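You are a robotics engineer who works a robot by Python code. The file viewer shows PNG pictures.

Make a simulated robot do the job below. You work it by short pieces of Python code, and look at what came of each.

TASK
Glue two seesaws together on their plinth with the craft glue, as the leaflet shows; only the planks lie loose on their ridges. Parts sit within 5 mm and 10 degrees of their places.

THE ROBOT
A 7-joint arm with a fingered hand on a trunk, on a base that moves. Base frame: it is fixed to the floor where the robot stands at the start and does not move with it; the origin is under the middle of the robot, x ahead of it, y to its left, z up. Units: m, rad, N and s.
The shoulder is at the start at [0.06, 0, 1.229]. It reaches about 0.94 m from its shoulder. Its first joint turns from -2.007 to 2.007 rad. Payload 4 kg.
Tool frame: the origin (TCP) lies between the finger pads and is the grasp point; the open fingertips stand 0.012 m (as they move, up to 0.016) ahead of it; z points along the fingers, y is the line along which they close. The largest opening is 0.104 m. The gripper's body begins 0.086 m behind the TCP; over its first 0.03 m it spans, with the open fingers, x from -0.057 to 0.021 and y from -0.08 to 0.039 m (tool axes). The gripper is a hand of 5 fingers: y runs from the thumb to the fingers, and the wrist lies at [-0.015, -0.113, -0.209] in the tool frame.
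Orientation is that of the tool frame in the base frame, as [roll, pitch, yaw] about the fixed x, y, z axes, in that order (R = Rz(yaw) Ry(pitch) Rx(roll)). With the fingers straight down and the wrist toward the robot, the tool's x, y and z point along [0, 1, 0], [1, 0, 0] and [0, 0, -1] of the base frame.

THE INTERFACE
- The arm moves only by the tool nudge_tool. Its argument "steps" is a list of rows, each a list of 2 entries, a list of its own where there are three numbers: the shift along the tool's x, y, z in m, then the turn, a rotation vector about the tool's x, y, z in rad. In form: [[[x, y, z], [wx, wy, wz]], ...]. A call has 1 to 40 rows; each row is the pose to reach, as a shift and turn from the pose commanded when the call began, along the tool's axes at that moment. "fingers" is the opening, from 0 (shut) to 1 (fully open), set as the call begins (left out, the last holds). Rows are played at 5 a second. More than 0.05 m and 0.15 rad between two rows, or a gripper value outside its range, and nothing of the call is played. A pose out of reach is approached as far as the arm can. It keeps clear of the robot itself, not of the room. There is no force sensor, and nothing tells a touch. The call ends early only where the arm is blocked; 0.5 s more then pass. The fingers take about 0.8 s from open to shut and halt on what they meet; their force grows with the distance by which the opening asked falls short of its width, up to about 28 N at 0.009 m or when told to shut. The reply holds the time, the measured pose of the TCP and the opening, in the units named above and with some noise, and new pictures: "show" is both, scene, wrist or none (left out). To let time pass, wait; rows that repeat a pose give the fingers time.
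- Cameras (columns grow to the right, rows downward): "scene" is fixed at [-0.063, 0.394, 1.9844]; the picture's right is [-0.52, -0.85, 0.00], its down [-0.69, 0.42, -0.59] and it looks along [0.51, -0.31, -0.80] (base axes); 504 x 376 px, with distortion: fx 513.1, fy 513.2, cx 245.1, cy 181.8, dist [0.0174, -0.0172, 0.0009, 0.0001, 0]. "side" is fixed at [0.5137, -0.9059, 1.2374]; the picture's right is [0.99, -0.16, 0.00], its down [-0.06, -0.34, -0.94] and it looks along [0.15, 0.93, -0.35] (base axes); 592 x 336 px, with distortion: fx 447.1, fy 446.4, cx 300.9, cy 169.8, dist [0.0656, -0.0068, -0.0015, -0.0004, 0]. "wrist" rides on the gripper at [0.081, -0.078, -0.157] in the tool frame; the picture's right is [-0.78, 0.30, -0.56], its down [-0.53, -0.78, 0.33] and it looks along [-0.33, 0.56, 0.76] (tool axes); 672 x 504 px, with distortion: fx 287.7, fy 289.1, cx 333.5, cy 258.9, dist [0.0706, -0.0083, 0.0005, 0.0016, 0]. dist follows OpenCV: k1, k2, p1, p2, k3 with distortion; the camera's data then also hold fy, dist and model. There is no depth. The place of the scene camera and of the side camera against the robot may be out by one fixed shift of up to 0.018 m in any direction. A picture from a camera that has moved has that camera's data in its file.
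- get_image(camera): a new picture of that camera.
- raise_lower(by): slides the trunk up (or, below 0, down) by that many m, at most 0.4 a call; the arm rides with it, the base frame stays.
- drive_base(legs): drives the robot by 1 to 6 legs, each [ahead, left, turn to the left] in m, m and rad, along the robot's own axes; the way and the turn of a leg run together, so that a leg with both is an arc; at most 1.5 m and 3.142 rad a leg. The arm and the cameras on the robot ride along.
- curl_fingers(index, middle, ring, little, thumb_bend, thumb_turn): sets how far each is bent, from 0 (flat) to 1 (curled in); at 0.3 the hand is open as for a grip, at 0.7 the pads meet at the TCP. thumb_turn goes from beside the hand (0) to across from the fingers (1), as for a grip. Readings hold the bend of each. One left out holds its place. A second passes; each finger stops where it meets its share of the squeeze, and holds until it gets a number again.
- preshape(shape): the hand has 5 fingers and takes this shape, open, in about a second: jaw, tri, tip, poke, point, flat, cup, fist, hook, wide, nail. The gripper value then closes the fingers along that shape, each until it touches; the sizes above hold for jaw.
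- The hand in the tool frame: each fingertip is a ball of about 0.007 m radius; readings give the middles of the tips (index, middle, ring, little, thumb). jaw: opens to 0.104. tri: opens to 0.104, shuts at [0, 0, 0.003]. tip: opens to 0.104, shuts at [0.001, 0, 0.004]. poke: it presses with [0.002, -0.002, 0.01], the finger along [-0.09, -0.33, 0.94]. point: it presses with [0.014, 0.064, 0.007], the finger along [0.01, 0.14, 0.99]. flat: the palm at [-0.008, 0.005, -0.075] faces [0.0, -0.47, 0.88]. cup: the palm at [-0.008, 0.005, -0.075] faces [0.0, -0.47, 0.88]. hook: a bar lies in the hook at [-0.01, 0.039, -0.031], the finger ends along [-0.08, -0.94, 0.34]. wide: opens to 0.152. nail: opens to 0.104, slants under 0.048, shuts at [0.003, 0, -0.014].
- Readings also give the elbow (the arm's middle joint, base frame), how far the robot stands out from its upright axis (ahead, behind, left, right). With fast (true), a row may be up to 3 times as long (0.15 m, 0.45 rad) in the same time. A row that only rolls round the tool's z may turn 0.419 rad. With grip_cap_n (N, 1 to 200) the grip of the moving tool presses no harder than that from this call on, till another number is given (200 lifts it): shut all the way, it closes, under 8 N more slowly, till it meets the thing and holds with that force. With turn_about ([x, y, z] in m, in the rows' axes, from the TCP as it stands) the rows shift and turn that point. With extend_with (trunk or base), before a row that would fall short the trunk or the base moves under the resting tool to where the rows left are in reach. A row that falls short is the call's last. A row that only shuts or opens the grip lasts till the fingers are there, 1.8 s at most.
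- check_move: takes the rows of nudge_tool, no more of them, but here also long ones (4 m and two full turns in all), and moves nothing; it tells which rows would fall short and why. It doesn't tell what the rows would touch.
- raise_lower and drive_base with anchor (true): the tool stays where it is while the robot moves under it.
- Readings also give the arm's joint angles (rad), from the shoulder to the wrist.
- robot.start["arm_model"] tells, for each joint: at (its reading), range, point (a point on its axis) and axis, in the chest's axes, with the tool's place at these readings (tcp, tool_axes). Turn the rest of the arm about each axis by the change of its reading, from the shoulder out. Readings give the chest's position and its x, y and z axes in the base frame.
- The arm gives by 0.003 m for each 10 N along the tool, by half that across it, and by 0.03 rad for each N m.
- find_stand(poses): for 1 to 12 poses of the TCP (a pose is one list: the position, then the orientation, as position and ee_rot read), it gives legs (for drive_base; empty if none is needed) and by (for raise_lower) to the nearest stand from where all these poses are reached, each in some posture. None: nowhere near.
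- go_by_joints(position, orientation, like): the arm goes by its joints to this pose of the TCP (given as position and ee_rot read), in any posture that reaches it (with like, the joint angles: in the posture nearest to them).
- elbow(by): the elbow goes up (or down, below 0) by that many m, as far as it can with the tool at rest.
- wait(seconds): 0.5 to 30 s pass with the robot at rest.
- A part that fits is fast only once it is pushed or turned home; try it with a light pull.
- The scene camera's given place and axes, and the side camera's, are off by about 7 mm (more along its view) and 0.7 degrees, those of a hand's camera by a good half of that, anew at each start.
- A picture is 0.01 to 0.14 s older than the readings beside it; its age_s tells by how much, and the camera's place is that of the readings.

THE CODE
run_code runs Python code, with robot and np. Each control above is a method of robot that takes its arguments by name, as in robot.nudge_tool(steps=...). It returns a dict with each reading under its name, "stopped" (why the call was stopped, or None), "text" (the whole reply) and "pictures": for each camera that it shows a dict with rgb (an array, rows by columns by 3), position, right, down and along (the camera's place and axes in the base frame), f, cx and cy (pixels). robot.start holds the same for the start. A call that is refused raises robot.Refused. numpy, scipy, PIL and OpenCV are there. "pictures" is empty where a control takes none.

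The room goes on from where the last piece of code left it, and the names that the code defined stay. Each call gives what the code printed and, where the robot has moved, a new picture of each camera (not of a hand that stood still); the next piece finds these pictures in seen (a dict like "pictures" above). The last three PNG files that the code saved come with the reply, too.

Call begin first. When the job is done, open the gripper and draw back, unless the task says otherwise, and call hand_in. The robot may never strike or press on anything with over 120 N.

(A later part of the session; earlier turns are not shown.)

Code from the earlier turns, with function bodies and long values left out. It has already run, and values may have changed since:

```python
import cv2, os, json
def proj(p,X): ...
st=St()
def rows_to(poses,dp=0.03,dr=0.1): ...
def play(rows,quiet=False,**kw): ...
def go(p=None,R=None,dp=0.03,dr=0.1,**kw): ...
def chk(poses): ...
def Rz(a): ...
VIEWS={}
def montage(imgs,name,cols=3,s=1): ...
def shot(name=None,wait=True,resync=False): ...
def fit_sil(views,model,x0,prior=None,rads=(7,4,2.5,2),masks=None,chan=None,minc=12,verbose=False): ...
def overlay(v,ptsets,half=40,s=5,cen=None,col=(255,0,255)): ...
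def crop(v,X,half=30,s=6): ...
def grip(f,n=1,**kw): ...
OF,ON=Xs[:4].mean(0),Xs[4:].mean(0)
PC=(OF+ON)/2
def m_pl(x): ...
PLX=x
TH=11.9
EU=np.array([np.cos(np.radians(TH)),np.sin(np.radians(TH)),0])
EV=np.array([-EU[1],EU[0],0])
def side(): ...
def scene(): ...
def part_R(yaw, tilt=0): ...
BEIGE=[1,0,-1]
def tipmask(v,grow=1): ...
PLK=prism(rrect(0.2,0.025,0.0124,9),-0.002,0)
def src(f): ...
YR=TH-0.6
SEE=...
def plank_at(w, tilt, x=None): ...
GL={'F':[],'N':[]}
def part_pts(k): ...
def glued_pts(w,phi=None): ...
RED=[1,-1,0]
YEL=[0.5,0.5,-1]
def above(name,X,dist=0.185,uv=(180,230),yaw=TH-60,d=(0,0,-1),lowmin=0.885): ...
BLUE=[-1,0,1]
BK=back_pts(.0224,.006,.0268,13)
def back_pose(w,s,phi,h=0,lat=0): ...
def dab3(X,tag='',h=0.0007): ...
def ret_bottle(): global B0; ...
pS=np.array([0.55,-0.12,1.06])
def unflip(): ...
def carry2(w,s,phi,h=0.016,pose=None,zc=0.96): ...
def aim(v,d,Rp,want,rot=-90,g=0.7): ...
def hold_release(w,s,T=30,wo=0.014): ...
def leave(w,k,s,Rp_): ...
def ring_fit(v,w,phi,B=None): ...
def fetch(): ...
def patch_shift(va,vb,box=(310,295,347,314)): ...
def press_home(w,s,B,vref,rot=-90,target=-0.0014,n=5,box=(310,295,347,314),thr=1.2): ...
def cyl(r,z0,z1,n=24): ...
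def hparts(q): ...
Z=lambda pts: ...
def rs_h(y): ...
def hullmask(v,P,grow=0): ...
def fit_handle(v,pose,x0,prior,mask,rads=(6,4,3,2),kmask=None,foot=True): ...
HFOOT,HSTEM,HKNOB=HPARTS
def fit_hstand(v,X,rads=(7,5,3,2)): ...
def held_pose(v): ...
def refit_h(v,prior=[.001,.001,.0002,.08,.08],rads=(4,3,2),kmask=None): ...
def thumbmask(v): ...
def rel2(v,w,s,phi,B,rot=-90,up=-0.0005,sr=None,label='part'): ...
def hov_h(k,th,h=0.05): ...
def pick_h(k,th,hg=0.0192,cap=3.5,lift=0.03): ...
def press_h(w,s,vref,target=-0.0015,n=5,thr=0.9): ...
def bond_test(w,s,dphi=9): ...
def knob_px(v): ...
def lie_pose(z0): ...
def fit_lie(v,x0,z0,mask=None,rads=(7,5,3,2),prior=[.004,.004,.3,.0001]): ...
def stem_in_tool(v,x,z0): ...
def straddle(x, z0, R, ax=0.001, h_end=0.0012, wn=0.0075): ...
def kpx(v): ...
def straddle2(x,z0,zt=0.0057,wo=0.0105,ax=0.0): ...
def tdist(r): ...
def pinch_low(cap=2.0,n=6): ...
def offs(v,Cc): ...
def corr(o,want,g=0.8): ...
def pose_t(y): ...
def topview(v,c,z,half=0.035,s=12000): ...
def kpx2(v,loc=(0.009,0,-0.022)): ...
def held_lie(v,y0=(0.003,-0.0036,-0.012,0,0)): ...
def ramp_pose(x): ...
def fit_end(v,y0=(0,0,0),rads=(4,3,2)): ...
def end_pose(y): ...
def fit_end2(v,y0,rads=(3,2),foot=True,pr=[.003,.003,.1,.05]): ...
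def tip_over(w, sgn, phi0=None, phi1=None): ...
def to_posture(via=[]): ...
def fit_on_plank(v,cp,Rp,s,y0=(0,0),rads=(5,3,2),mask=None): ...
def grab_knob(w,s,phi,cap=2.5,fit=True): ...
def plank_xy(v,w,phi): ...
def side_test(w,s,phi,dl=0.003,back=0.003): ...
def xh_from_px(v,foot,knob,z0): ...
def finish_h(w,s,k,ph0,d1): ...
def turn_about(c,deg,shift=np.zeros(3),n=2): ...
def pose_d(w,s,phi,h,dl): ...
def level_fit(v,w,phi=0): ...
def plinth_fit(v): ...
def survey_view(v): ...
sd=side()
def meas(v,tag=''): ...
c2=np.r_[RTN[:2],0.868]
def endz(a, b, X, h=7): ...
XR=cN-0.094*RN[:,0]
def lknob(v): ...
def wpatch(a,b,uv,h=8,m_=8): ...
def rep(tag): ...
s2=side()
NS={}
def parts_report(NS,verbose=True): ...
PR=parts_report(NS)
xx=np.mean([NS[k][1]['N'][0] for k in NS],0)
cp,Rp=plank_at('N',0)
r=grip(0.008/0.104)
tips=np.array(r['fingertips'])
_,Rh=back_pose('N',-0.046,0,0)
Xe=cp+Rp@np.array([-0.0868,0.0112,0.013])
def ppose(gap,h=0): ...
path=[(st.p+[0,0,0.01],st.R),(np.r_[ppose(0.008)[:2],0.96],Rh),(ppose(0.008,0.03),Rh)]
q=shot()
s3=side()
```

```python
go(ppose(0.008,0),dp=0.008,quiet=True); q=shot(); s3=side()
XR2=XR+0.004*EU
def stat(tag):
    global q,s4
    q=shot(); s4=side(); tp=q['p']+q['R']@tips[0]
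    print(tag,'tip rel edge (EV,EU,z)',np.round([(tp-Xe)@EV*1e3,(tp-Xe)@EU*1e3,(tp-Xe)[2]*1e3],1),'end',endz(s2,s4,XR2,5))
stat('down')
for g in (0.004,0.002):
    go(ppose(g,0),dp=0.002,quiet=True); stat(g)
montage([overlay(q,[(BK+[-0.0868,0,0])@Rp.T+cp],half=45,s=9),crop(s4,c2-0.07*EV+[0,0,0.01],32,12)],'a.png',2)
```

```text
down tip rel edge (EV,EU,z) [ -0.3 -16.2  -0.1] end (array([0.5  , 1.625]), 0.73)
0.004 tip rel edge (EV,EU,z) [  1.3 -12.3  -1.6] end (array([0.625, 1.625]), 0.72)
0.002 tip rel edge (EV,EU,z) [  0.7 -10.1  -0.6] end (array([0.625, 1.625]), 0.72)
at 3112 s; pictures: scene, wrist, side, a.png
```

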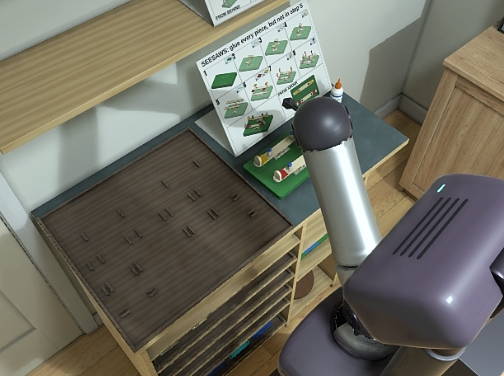

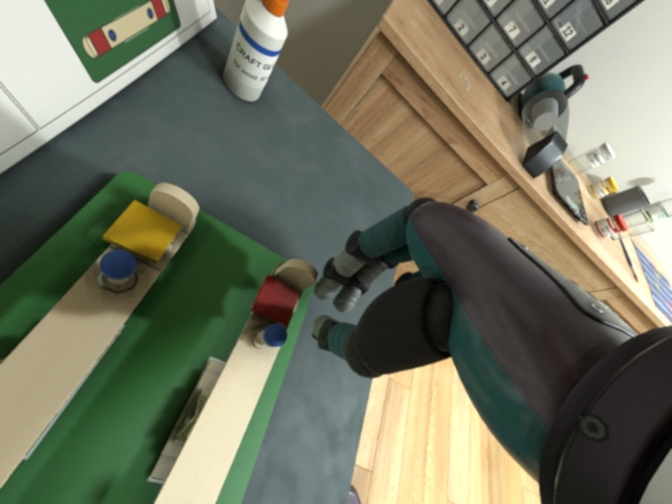

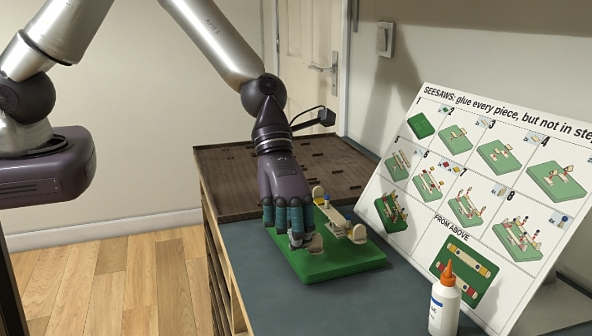

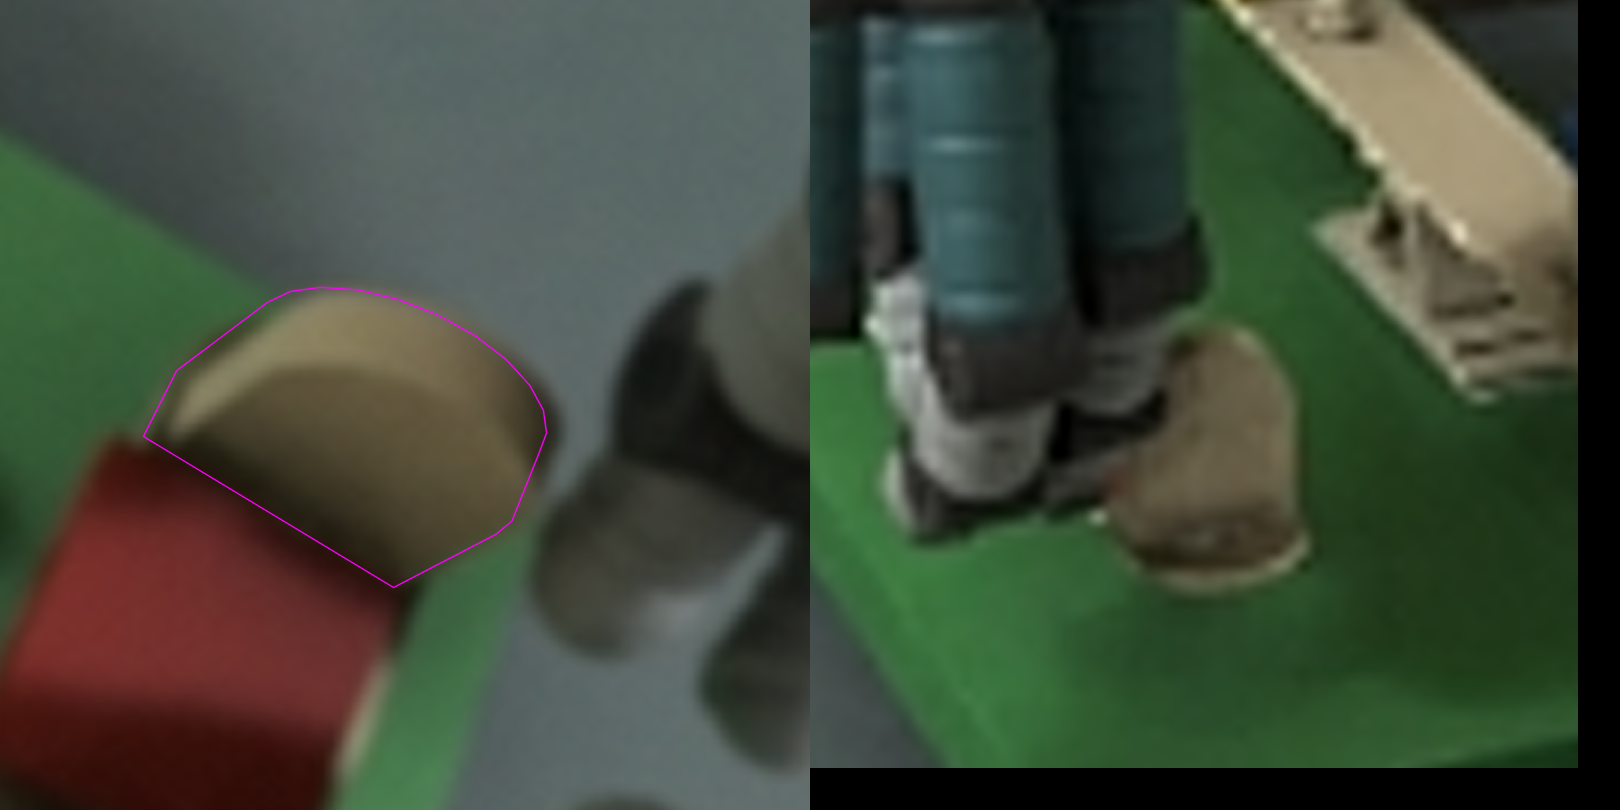

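```python
def redge(s_):
    uv=proj(s2,(Xe+0.0224*EU)[None])[0]; a=s_['rgb'].astype('f4'); out=[]
    for yy in range(241,247):
        row=a[yy,314:330]; f=row[:,0]/(row[:,1]+1); hi=np.median(f[2:5]); lo=np.median(f[-3:]); t=np.clip((f-lo)/(hi-lo),0,1); out.append(314+3+t[3:].sum())
    return round(float(np.mean(out)),2)
def side3(): 
    a=side(); a['rgb']=np.mean([a['rgb']]+[side()['rgb'] for _ in range(2)],0).round().astype('u1'); return a
s5=side3(); print(proj(s2,(Xe+0.0224*EU)[None]),redge(sd),redge(s2),redge(s4),redge(s5)); e0=redge(s5)
import io,contextlib
def quietmeas(q):
    with contextlib.redirect_stdout(io.StringIO()): u,res,outs=survey_view(q)
    x=res['N'][0]; return 'across %.1f yaw %.2f'%(x[1]*1e3,np.degrees(x[2]))
print(quietmeas(q))
for g in (0.0005,-0.0008):
    go(ppose(g,0),dp=0.001,quiet=True); q=shot(); s4=side3(); tp=q['p']+q['R']@tips[0]
    print(g,np.round([(tp-Xe)@EV*1e3,(tp-Xe)@EU*1e3,(tp-Xe)[2]*1e3],1),round(redge(s4)-e0,2),quietmeas(q))
montage([overlay(q,[(BK+[-0.0868,0,0])@Rp.T+cp],half=45,s=9),crop(s4,c2-0.07*EV+[0,0,0.01],32,12)],'a.png',2)
```

```text
[[322.5069 239.2986]] 326.16 323.12 323.16 323.16
across -0.5 yaw -2.26
0.0005 [ 0.9 -8.6  0.5] -0.03 across -0.5 yaw -2.38
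-0.0008 [-0.1 -7.7 -0.3] -0.03 across -0.6 yaw -2.34
at 3114 s; pictures: scene, wrist, side, a.png
```

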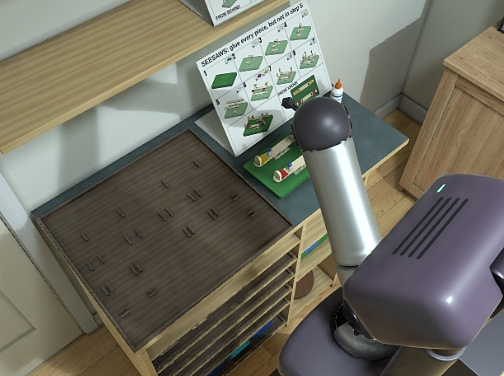

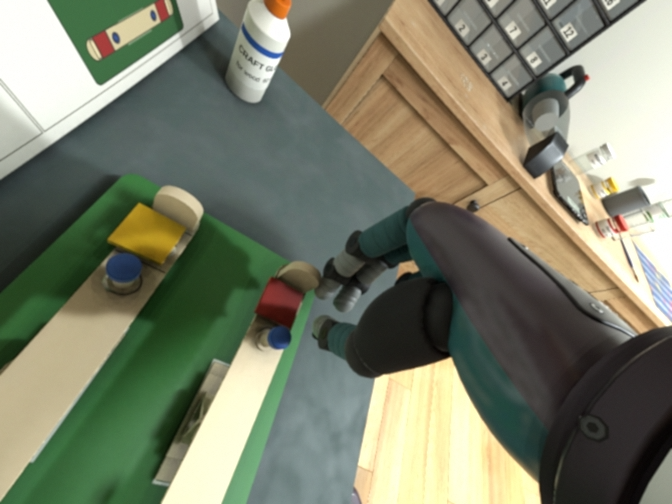

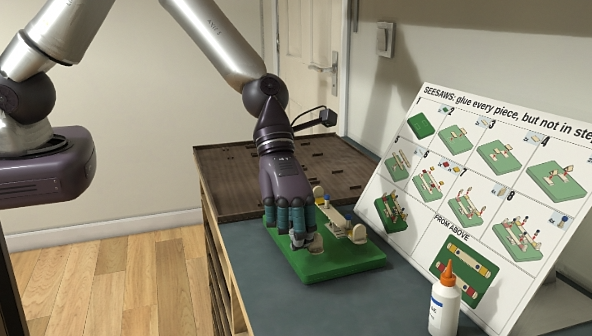

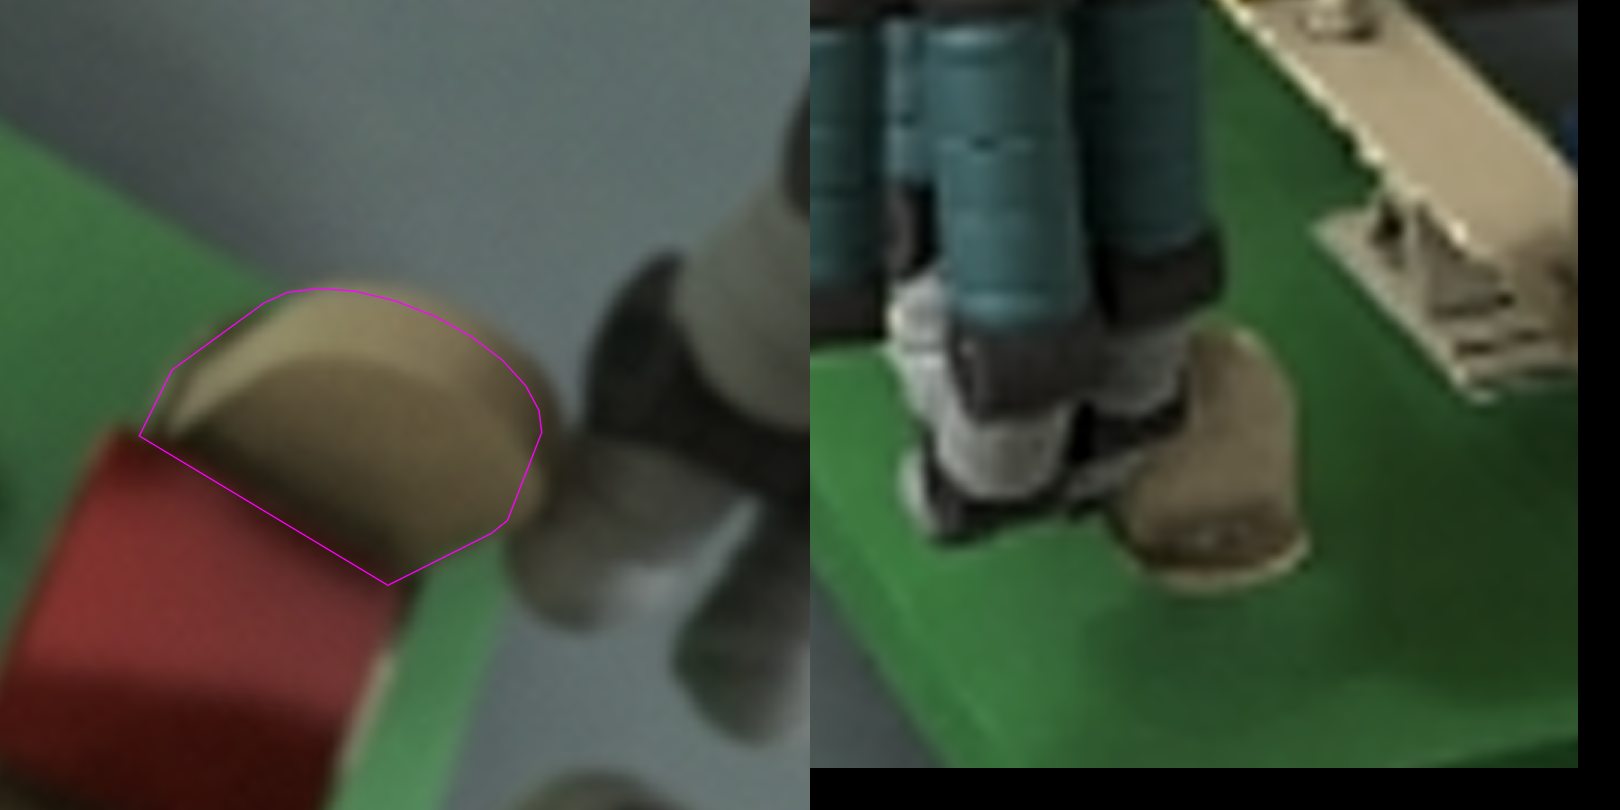

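```python
g=-0.0008
for i in range(7):
    g-=0.001
    go(ppose(g,0),dp=0.001,quiet=True); q=shot(); s4=side3(); tp=q['p']+q['R']@tips[0]; d=redge(s4)-e0
    print(round(g,4),np.round([(tp-Xe)@EV*1e3,(tp-Xe)@EU*1e3,(tp-Xe)[2]*1e3],1),round(d,2),quietmeas(q))
    if d>1.95: break
montage([overlay(q,[(BK+[-0.0868,0,0])@Rp.T+cp],half=45,s=9),crop(s4,c2-0.07*EV+[0,0,0.01],32,12)],'a.png',2)
```

```text
-0.0018 [-0.2 -6.2 -0.4] 0.35 across -0.6 yaw -1.90
-0.0028 [ 0.4 -5.   0.2] 0.9 across -0.6 yaw -1.06
-0.0038 [ 0.9 -4.4 -0.7] 1.14 across -0.5 yaw -1.02
-0.0048 [ 0.5 -3.2 -0.5] 1.54 across -0.6 yaw -0.46
-0.0058 [-0.2 -2.2 -0.8] 1.95 across -0.6 yaw 0.06
-0.0068 [ 0.5 -1.5 -1.9] 2.34 across -0.6 yaw 0.70
at 3121 s; pictures: scene, wrist, side, a.png
```

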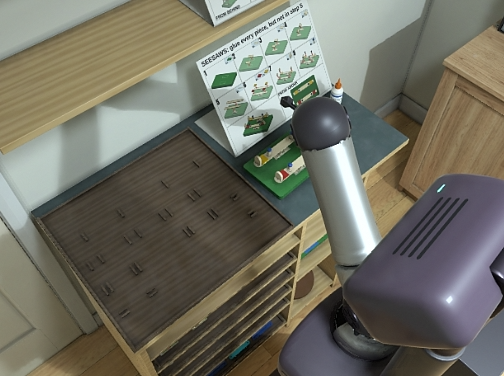

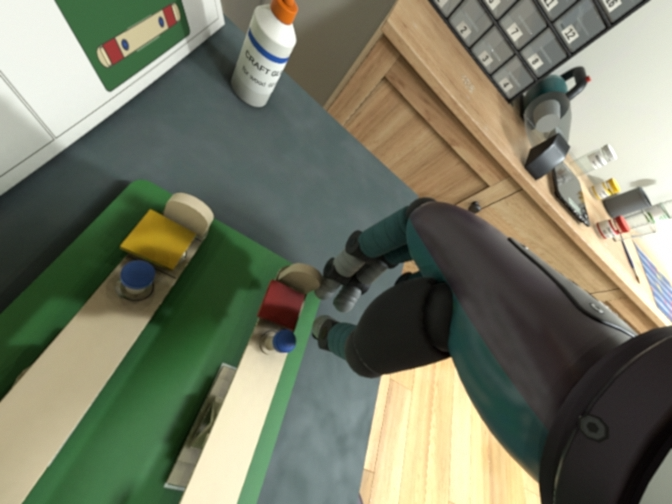

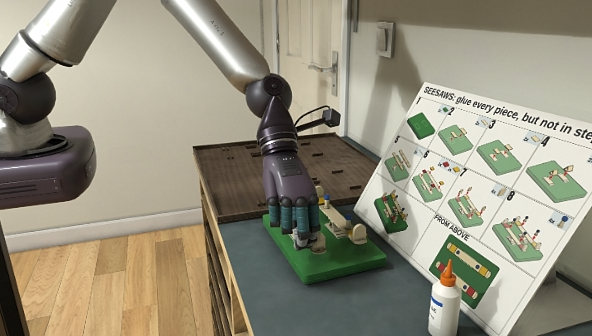

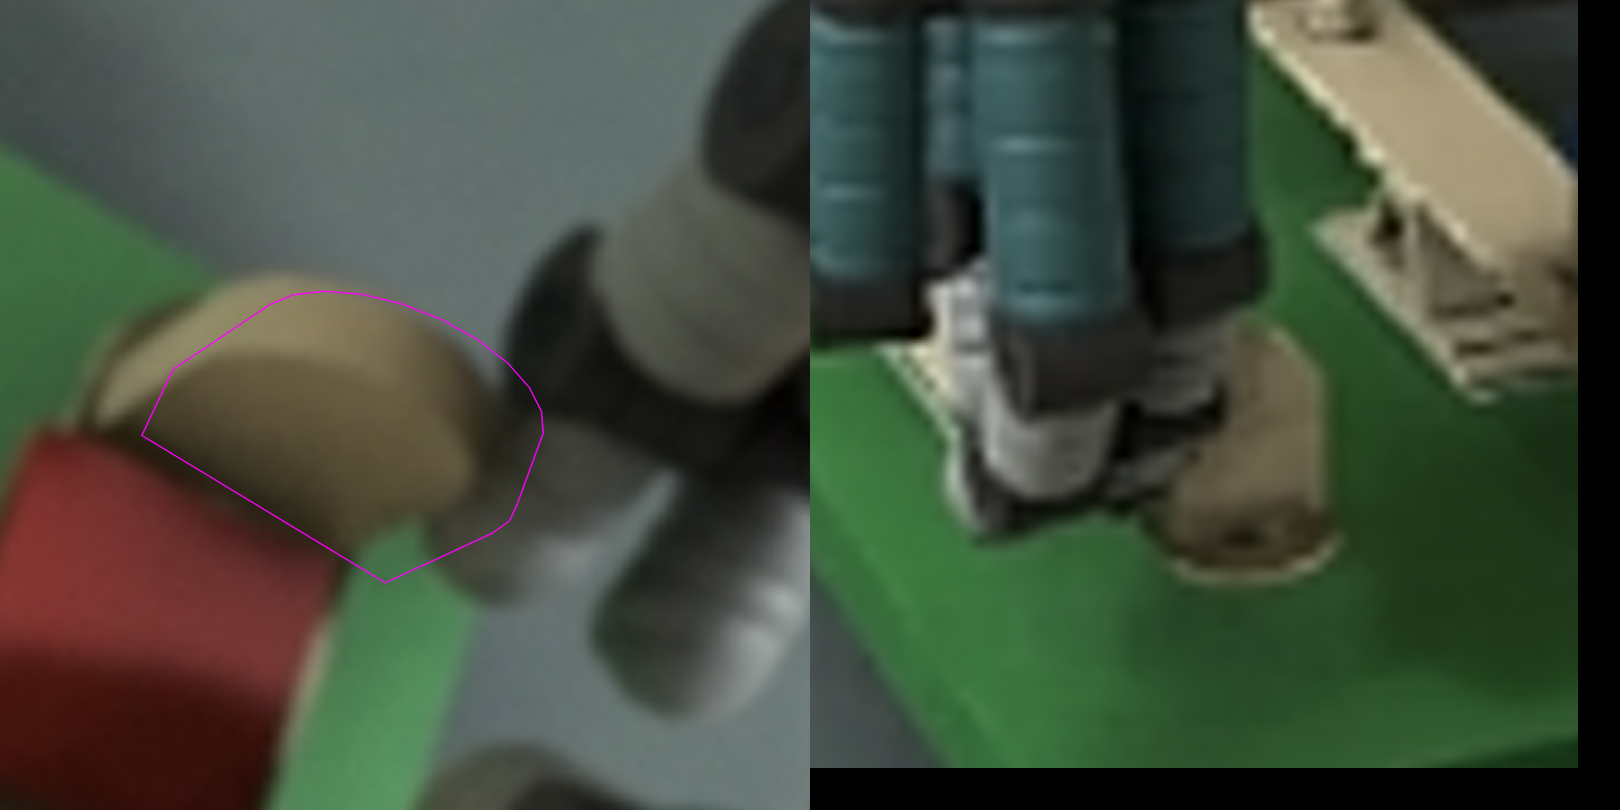

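```python
go(st.p-0.01*EU,dp=0.004,quiet=True); go(np.r_[st.p[:2],0.97],dp=0.02,quiet=True)
SEE['N']['x']=np.array([-0.0007,-0.0006,np.radians(0.7),0,0])
def resurvey():
    NS={}
    for k in ('svL','svR'):
        pp,RR=VIEWS[k]['cmd']; a=st.p.copy(); a[2]=max(a[2],pp[2]+0.015); path=[(a,st.R),(np.r_[pp[:2],a[2]],RR),(pp,RR)]; assert chk(path).startswith('every')
        play(rows_to(path,0.03,0.12),quiet=True); q=shot(k+'3')
        im=np.mean([q['rgb']]+[robot.get_image(camera='wrist')['pictures']['wrist']['rgb'] for _ in range(2)],0); q['rgb']=im.round().astype('u1')
        NS[k]=meas(q,k)
    return NS
NS=resurvey(); PR=parts_report(NS)
montage([overlay(NS['svL'][0],NS['svL'][2]+[a[1] for a in PR.values()],half=200,s=4,cen=proj(NS['svL'][0],np.r_[PC[:2],0.86][None])[0])],'a.png',1)
```

```text
plinth shift [ 0.1 -0.9  0.6] yaw -0.07 [(553, 0.18)]
F along -0.0 across -2.3 yaw 0.2 tilt -0.0 up 0.0 [(100, 0.08)]
N along -0.7 across -0.5 yaw 0.8 tilt -0.0 up 0.0 [(89, 0.07)]
svL F along -0.0 across -2.3 yaw 0.23 dz -0.0 tilt? 0.0 right end across -2.7 left end -1.9
svL N along -0.7 across -0.5 yaw 0.83 dz -0.0 tilt? 0.0 right end across -0.3 left end -0.8
plinth shift [-0.9 -0.7  1. ] yaw 0.04 [(461, 0.11)]
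F along -0.0 across -2.3 yaw 0.2 tilt -0.0 up 0.0 [(70, 0.08)]
N along -0.5 across -0.6 yaw 0.9 tilt -0.0 up -0.0 [(145, 0.08)]
svR F along -0.0 across -2.3 yaw 0.18 dz -0.0 tilt? 0.0 right end across -2.8 left end -1.8
svR N along -0.5 across -0.6 yaw 0.88 dz -0.0 tilt? -0.0 right end across -0.3 left end -0.9
N plank [ 0.6 -1. ] yaw 0.18
   rA on plank along -0.1 across 1.0 yaw -0.6 | plinth [ 0.5 -0.3] =0.6 [(76, 0.13), (40, 0.2)]
   rB on plank along 1.8 across 2.7 yaw 2.1 | plinth [2.5 1.9] =3.1 [(32, 0.15), (58, 0.07)]
   kB (own offset not refitted) plinth [ 2.3 -0.8]
   kA (own offset not refitted) plinth [ 1.1 -1.3]
   hC on plank along 2.2 across 0.6 yaw -0.0 | plinth [ 2.8 -0.4] =2.9 [(31, 0.45), (38, 0.26)]
   hD on plank along -1.5 across -0.3 yaw -0.0 | plinth [-0.8 -1.4] =1.7 [(38, 0.35), (58, 0.24)]
F plank [ 1.6 -2.1] yaw -0.46
   yB on plank along 0.7 across 0.6 yaw 1.4 | plinth [ 2.3 -0.9] =2.4 [(85, 0.1), (0, 0)]
   yA on plank along -0.7 across 5.0 yaw 1.7 | plinth [0.8 2.3] =2.5 [(41, 0.28), (74, 0.21)]
   kD (own offset not refitted) plinth [ 1.6 -1.4]
   kC (own offset not refitted) plinth [ 1.9 -2.8]
   hB on plank along -0.5 across 1.3 yaw 0.0 | plinth [ 1.1 -0.4] =1.2 [(47, 0.15), (0, 0)]
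   hA on plank along 0.9 across 1.4 yaw -0.0 | plinth [ 2.5 -1.1] =2.7 [(37, 0.33), (47, 0.15)]
at 3128 s; pictures: scene, wrist, side, a.png
```

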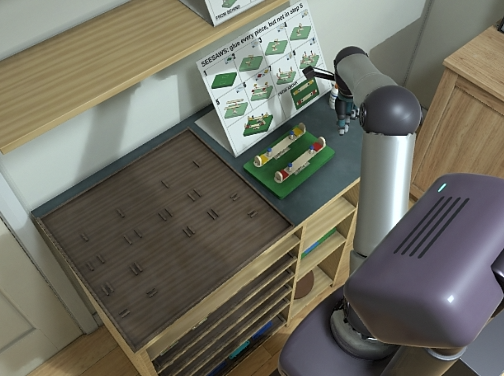

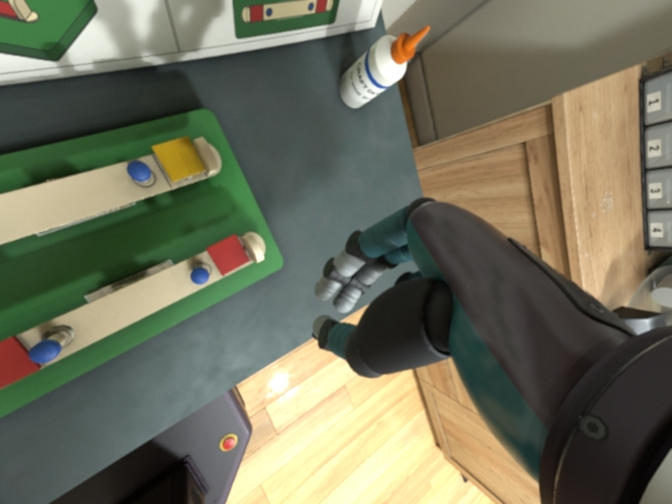

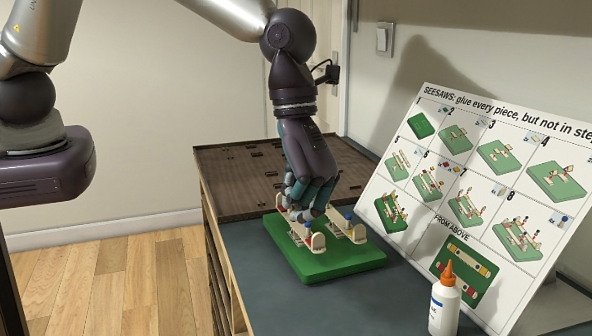

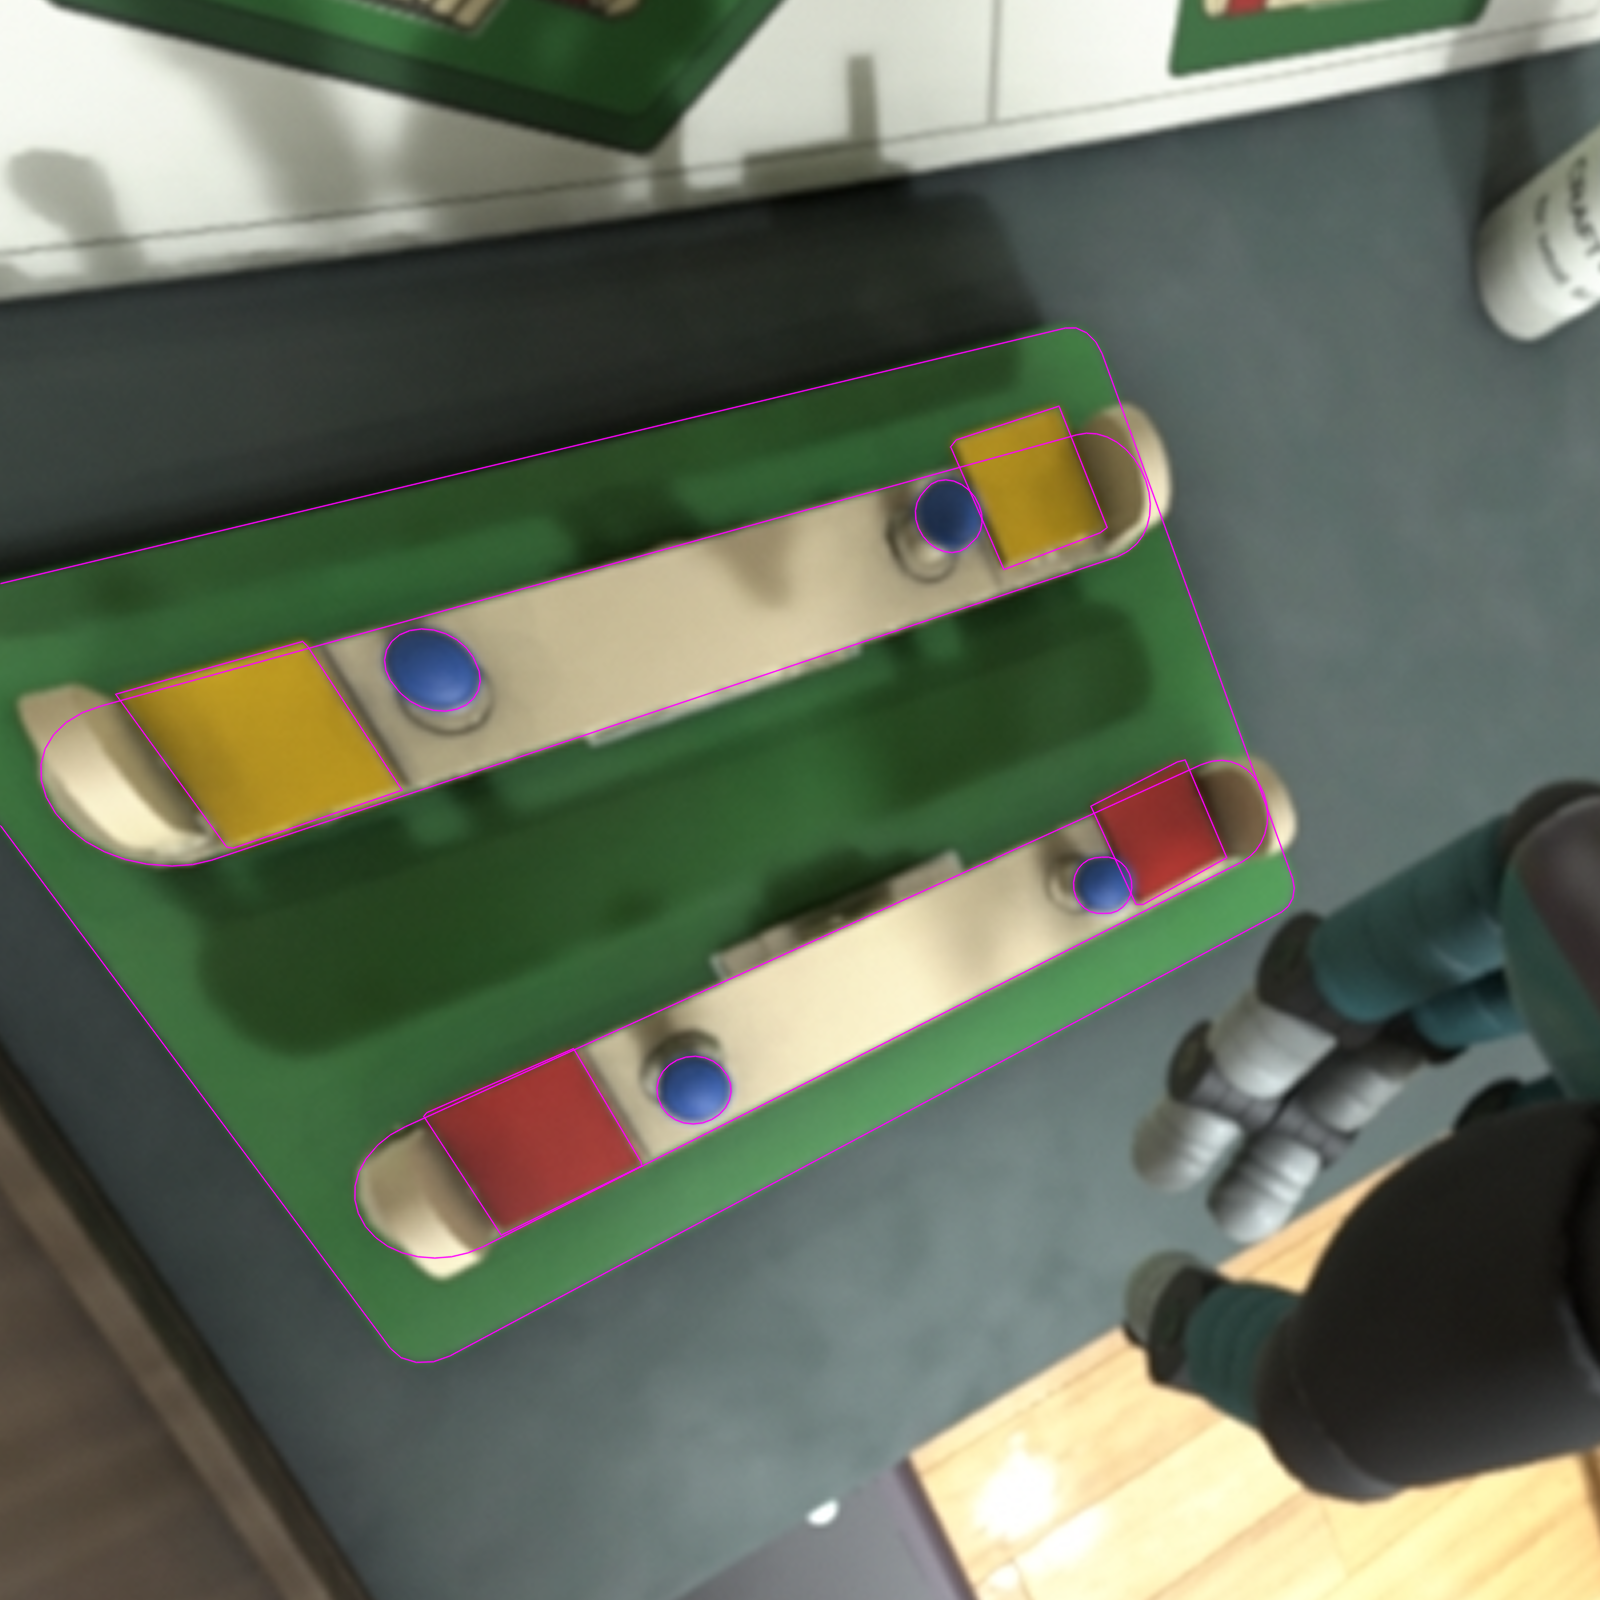

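```python
cF,RF_=NS['svR'][1]['F'][1:]; XS_=cF+RF_@np.array([-0.0712,-0.002,0.002])
print(PLK.min(0),PLK.max(0),part_pts('yA').max(0))
vy=above('ya',XS_,dist=0.215,lowmin=0.908)
uy,ry,oy=meas(vy,'ya')
def rect(v,c_,R_,z,ext=(0.03,0.024),res=25000):
    a=np.arange(-ext[0],ext[0],1/res); b=np.arange(-ext[1],ext[1],1/res); A_,B_=np.meshgrid(-a,b)
    Pts=c_+A_.reshape(-1,1)*R_[:,0]+B_.reshape(-1,1)*R_[:,1]+z*R_[:,2]; uv=proj(v,Pts).astype('f4').reshape(len(b),len(a),2)
    return cv2.remap(v['rgb'],uv[...,0],uv[...,1],cv2.INTER_CUBIC)
cy_,Ry_=ry['F'][1:]; im=rect(uy,cy_-0.0712*Ry_[:,0],Ry_,0.0)
for m in range(-20,21,5): cv2.line(im,(0,600+25*m),(25,600+25*m),(255,0,255),1); cv2.putText(im,str(-m),(28,604+25*m),0,0.5,(255,0,255),1)
print('camera rel seat',np.round(Ry_.T@(uy['position']-(cy_-0.0712*Ry_[:,0]))*1e3,1))
montage([im],'a.png',1)
```

```text
[-0.1    -0.0125 -0.002 ] [0.1    0.0125 0.    ] [0.0123 0.0123 0.004 ]
ya low 0.922 leaflet 0.566 bottle 0.098
plinth shift [-1.2 -0.9  1.1] yaw -0.12 [(466, 0.13)]
F along 0.9 across -2.2 yaw 0.0 tilt -0.0 up 0.0 [(138, 0.09)]
N along -0.2 across -0.5 yaw 0.8 tilt -0.0 up -0.0 [(203, 0.2)]
ya F along 0.9 across -2.2 yaw 0.05 dz -0.0 tilt? 0.0 right end across -2.9 left end -1.6
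ya N along -0.2 across -0.5 yaw 0.77 dz -0.0 tilt? -0.0 right end across -0.3 left end -0.7
camera rel seat [ -1.1  -2.3 212.5]
at 3130 s; pictures: scene, wrist, side, a.png
```

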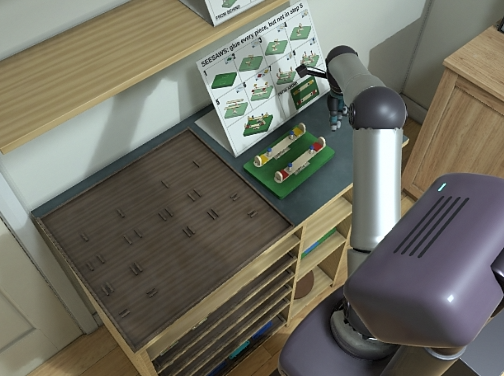

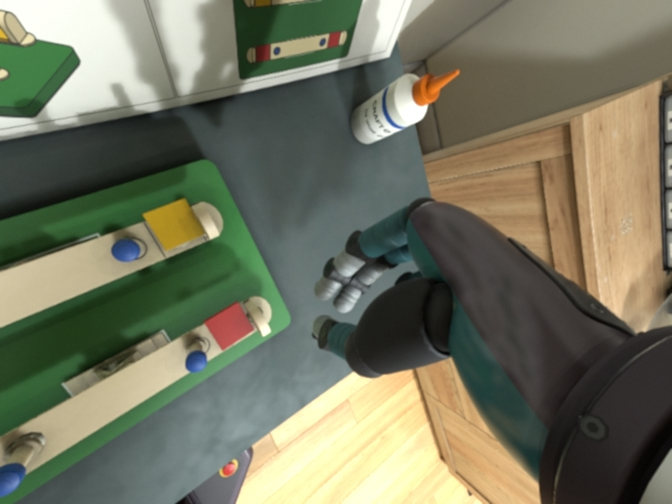

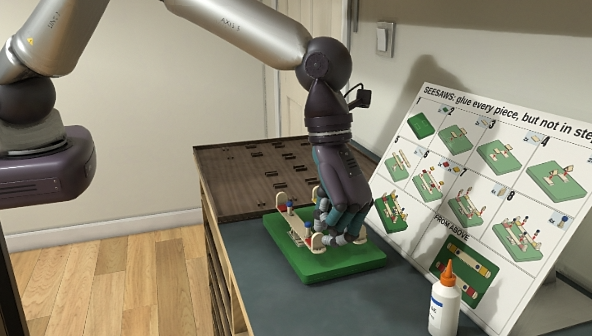

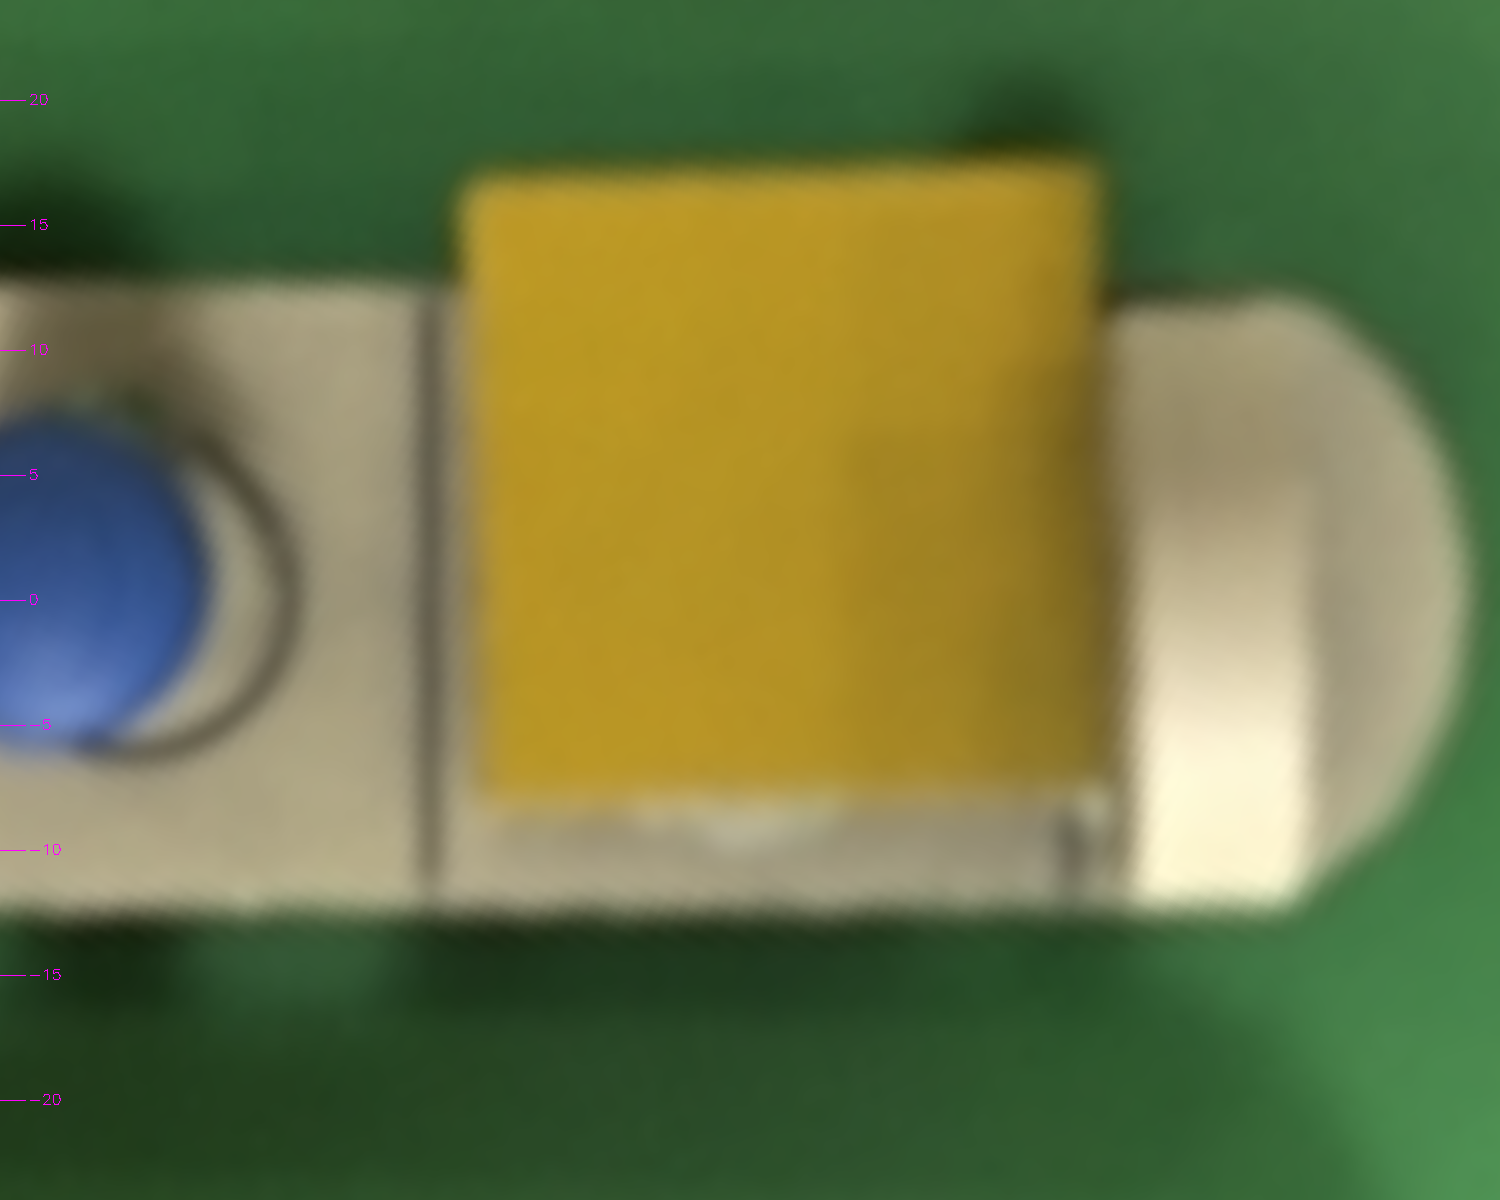

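```python
from scipy.ndimage import map_coordinates
def prof(v,c_,R_,z,p0,p1,lat,ch,n=81):
    t=np.linspace(0,1,n)[:,None]; out=[]
    img=v['rgb'].astype('f4')@np.array(ch,'f4')
    for l in lat:
        q2=np.array(p0)+t*(np.array(p1)-np.array(p0))+np.array(l); Pw=c_+q2[:,:1]*1e-3*R_[:,0]-q2[:,1:]*1e-3*R_[:,1]+z*1e-3*R_[:,2]
        uv=proj(v,Pw); out.append(map_coordinates(img,[uv[:,1],uv[:,0]],order=3))
    return np.mean(out,0)
def step_at(f,a,b):
    x=np.linspace(a,b,len(f)); g=np.abs(np.gradient(f)); i=np.argmax(g); w=np.clip(g-0.35*g[i],0,None)*(np.abs(x-x[i])<1.3); return (w*x).sum()/w.sum()
def dip_at(f,a,b):
    x=np.linspace(a,b,len(f)); f=f-np.linspace(f[:8].mean(),f[-8:].mean(),len(f)); i=np.argmin(f); w=np.clip(-f+0.5*f[i],0,None); return (w*x).sum()/w.sum()
def seat_meas(u,cp_,Rp_):
    c_=cp_-0.0712*Rp_[:,0]   # local: a along (+ inward), b across (+ far)
    LA=lambda a0,a1:[(a,0) for a in np.linspace(a0,a1,12)]; LB=lambda b0,b1:[(0,b) for b in np.linspace(b0,b1,12)]
    pf=step_at(prof(u,c_,Rp_,0,(0,10),(0,15),LA(14,19),[1,0,0]),10,15); pn=step_at(prof(u,c_,Rp_,0,(0,-15),(0,-10),LA(14,19),[1,0,0]),-15,-10)
    pf2=step_at(prof(u,c_,Rp_,0,(0,10),(0,15),LA(40,60),[1,0,0]),10,15); pn2=step_at(prof(u,c_,Rp_,0,(0,-15),(0,-10),LA(40,60),[1,0,0]),-15,-10)
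    sf=step_at(prof(u,c_,Rp_,4,(0,14.5),(0,19.5),LA(-9,6),[1,0,0]),14.5,19.5)
    sn=step_at(prof(u,c_,Rp_,4,(0,-10),(0,-5),LA(-11,-6)+LA(3,8),[0,0,1]),-10,-5)
    si=step_at(prof(u,c_,Rp_,4,(9,0),(12.3,0),LB(-1,10.4),[0,0,1]),9,12.3)
    si2=step_at(prof(u,c_,Rp_,4,(9,0),(14,0),LB(13.8,15.5),[1,0,0]),9,14); so2=step_at(prof(u,c_,Rp_,4,(-16,0),(-11,0),LB(13.8,15.5),[1,0,0]),-16,-11)
    li=dip_at(prof(u,c_,Rp_,0,(11.3,0),(14.6,0),LB(-11,-8.7),[1,1,1]),11.3,14.6); lo=dip_at(prof(u,c_,Rp_,0,(-14.4,0),(-11.2,0),LB(-11.3,-9.3),[1,1,1]),-14.4,-11.2)
    pc=(pf+pn)/2-((pf2+pn2)/2-(pf+pn)/2)*18/33.5*0
    ac=(sf+sn)/2-pc; al=(si2+so2)/2+np.radians(1.7)*(14.65-4.7)*(-1)-(li+lo)/2
    print('plank %.2f/%.2f (mid %.2f, further %.2f) seat w %.2f len %.2f inner %.2f lines %.2f/%.2f | across %.2f along %.2f total %.2f'%(pf,pn,(pf+pn)/2,(pf2+pn2)/2,sf-sn,si2-so2,si,li,lo,ac,al,np.hypot(ac,al)))
    return ac,al
M_=[seat_meas(uy,cy_,Ry_)]
for nm,kw in (('y2',dict(dist=0.205,uv=(170,215))),('y3',dict(dist=0.215,uv=(200,240),yaw=TH-45)),('y4',dict(dist=0.215,uv=(180,230),yaw=TH-80))):
    try: q=above(nm,XS_,lowmin=0.908,**kw)
    except AssertionError as e: print('skip',nm); continue
    with contextlib.redirect_stdout(io.StringIO()): u,res,outs=survey_view(q)
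    M_.append(seat_meas(u,*res['F'][1:]))
print(np.mean(M_,0),np.hypot(*np.mean(M_,0)))
```

```text
plank 12.65/-12.40 (mid 0.13, further 0.09) seat w 24.43 len 24.92 inner 10.89 lines 12.82/-12.83 | across 4.60 along -1.43 total 4.82
y2 low 0.914 leaflet 0.563 bottle 0.1
plank 12.57/-12.43 (mid 0.07, further -0.03) seat w 24.38 len 24.79 inner 11.53 lines 12.71/-12.88 | across 4.55 along -1.43 total 4.77
y3 low 0.916 leaflet 0.604 bottle 0.072
plank 12.60/-12.45 (mid 0.08, further 0.07) seat w 24.55 len 24.95 inner 10.94 lines 12.95/-12.74 | across 4.57 along -1.43 total 4.79
y4 low 0.922 leaflet 0.544 bottle 0.138
plank 12.92/-12.15 (mid 0.39, further 0.43) seat w 24.59 len 25.07 inner 10.95 lines 12.99/-12.78 | across 4.54 along -1.53 total 4.80
[ 4.5664 -1.4565] 4.793051225350447
at 3136 s; pictures: scene, wrist, side
```

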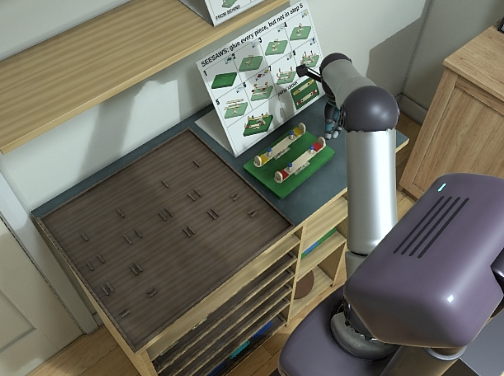

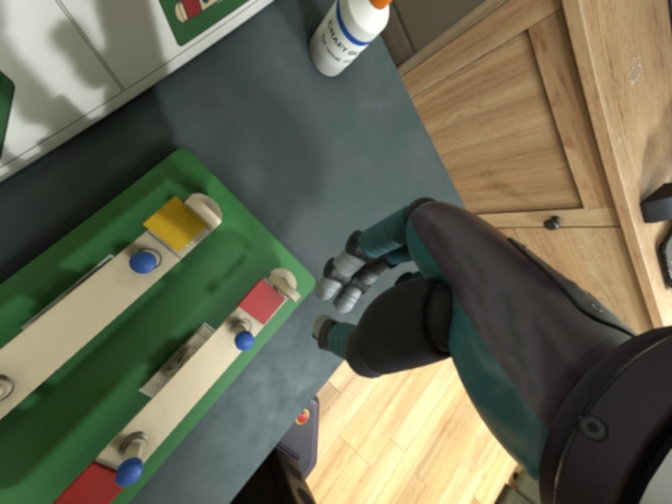

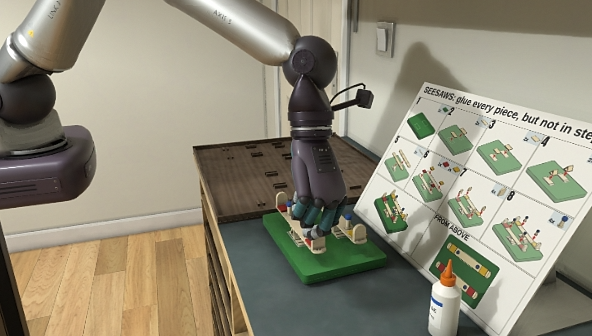

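```python
print(np.round(st.p,3),np.round(pS,3))
a=st.p+[0,0,0.09]; b=a-0.13*EU+[0,0,0.04]-0.05*EV
path=[(a,st.R),(b,st.R)]; c_=chk(path); print(c_); assert c_.startswith('every')
play(rows_to(path,0.025,0.1),quiet=True); grip(1.0,grip_cap_n=200)
r=robot.wait(seconds=6); print(r['position'],r['gripper_width'])
sf=side3(); scf=scene()
print(endz(sd,sf,XR))
montage([crop(sf,np.r_[PC[:2],0.87],75,7),crop(scf,np.r_[PC[:2],0.86],58,9)],'a.png',2)
```

```text
[ 0.632 -0.31   0.92 ] [ 0.55 -0.12  1.06]
every row is in reach
fingertips at the last pose, as now bent (base frame): [[0.526, -0.389, 1.042], [0.51, -0.397, 1.043], [0.504, -0.408, 1.106], [0.495, -0.415, 1.114], [0.511, -0.374, 1.054]]
[0.5146, -0.3844, 1.051] 0.0952
(array([-0.375,  0.125]), 0.96)
at 3151 s; pictures: scene, wrist, side
```

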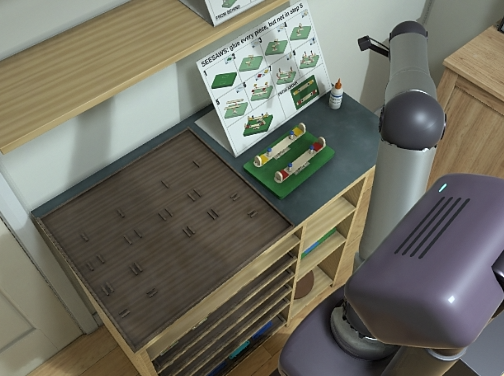

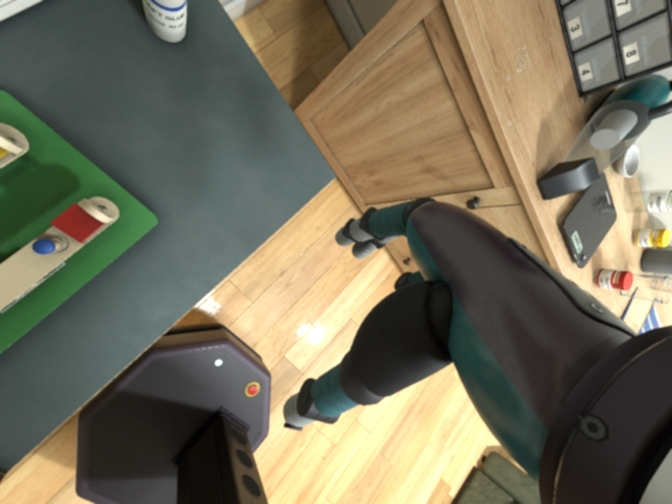

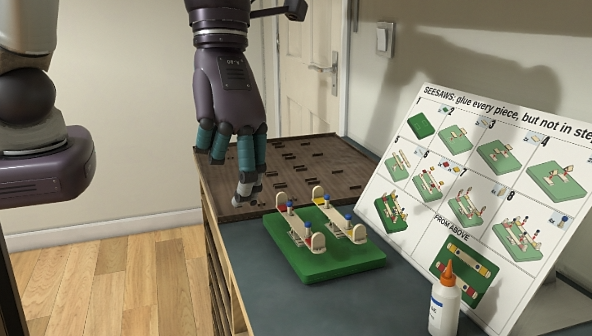

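```python
from PIL import Image
A1=cv2.resize(sf['rgb'][170:290,250:400],None,fx=7,fy=7,interpolation=cv2.INTER_CUBIC)
A2=cv2.resize(scf['rgb'][60:205,230:355],None,fx=6,fy=6,interpolation=cv2.INTER_CUBIC)[:840]
Image.fromarray(np.hstack([A1,A2])).save('final.png')
```

```text
at 3151 s; pictures: final.png
```

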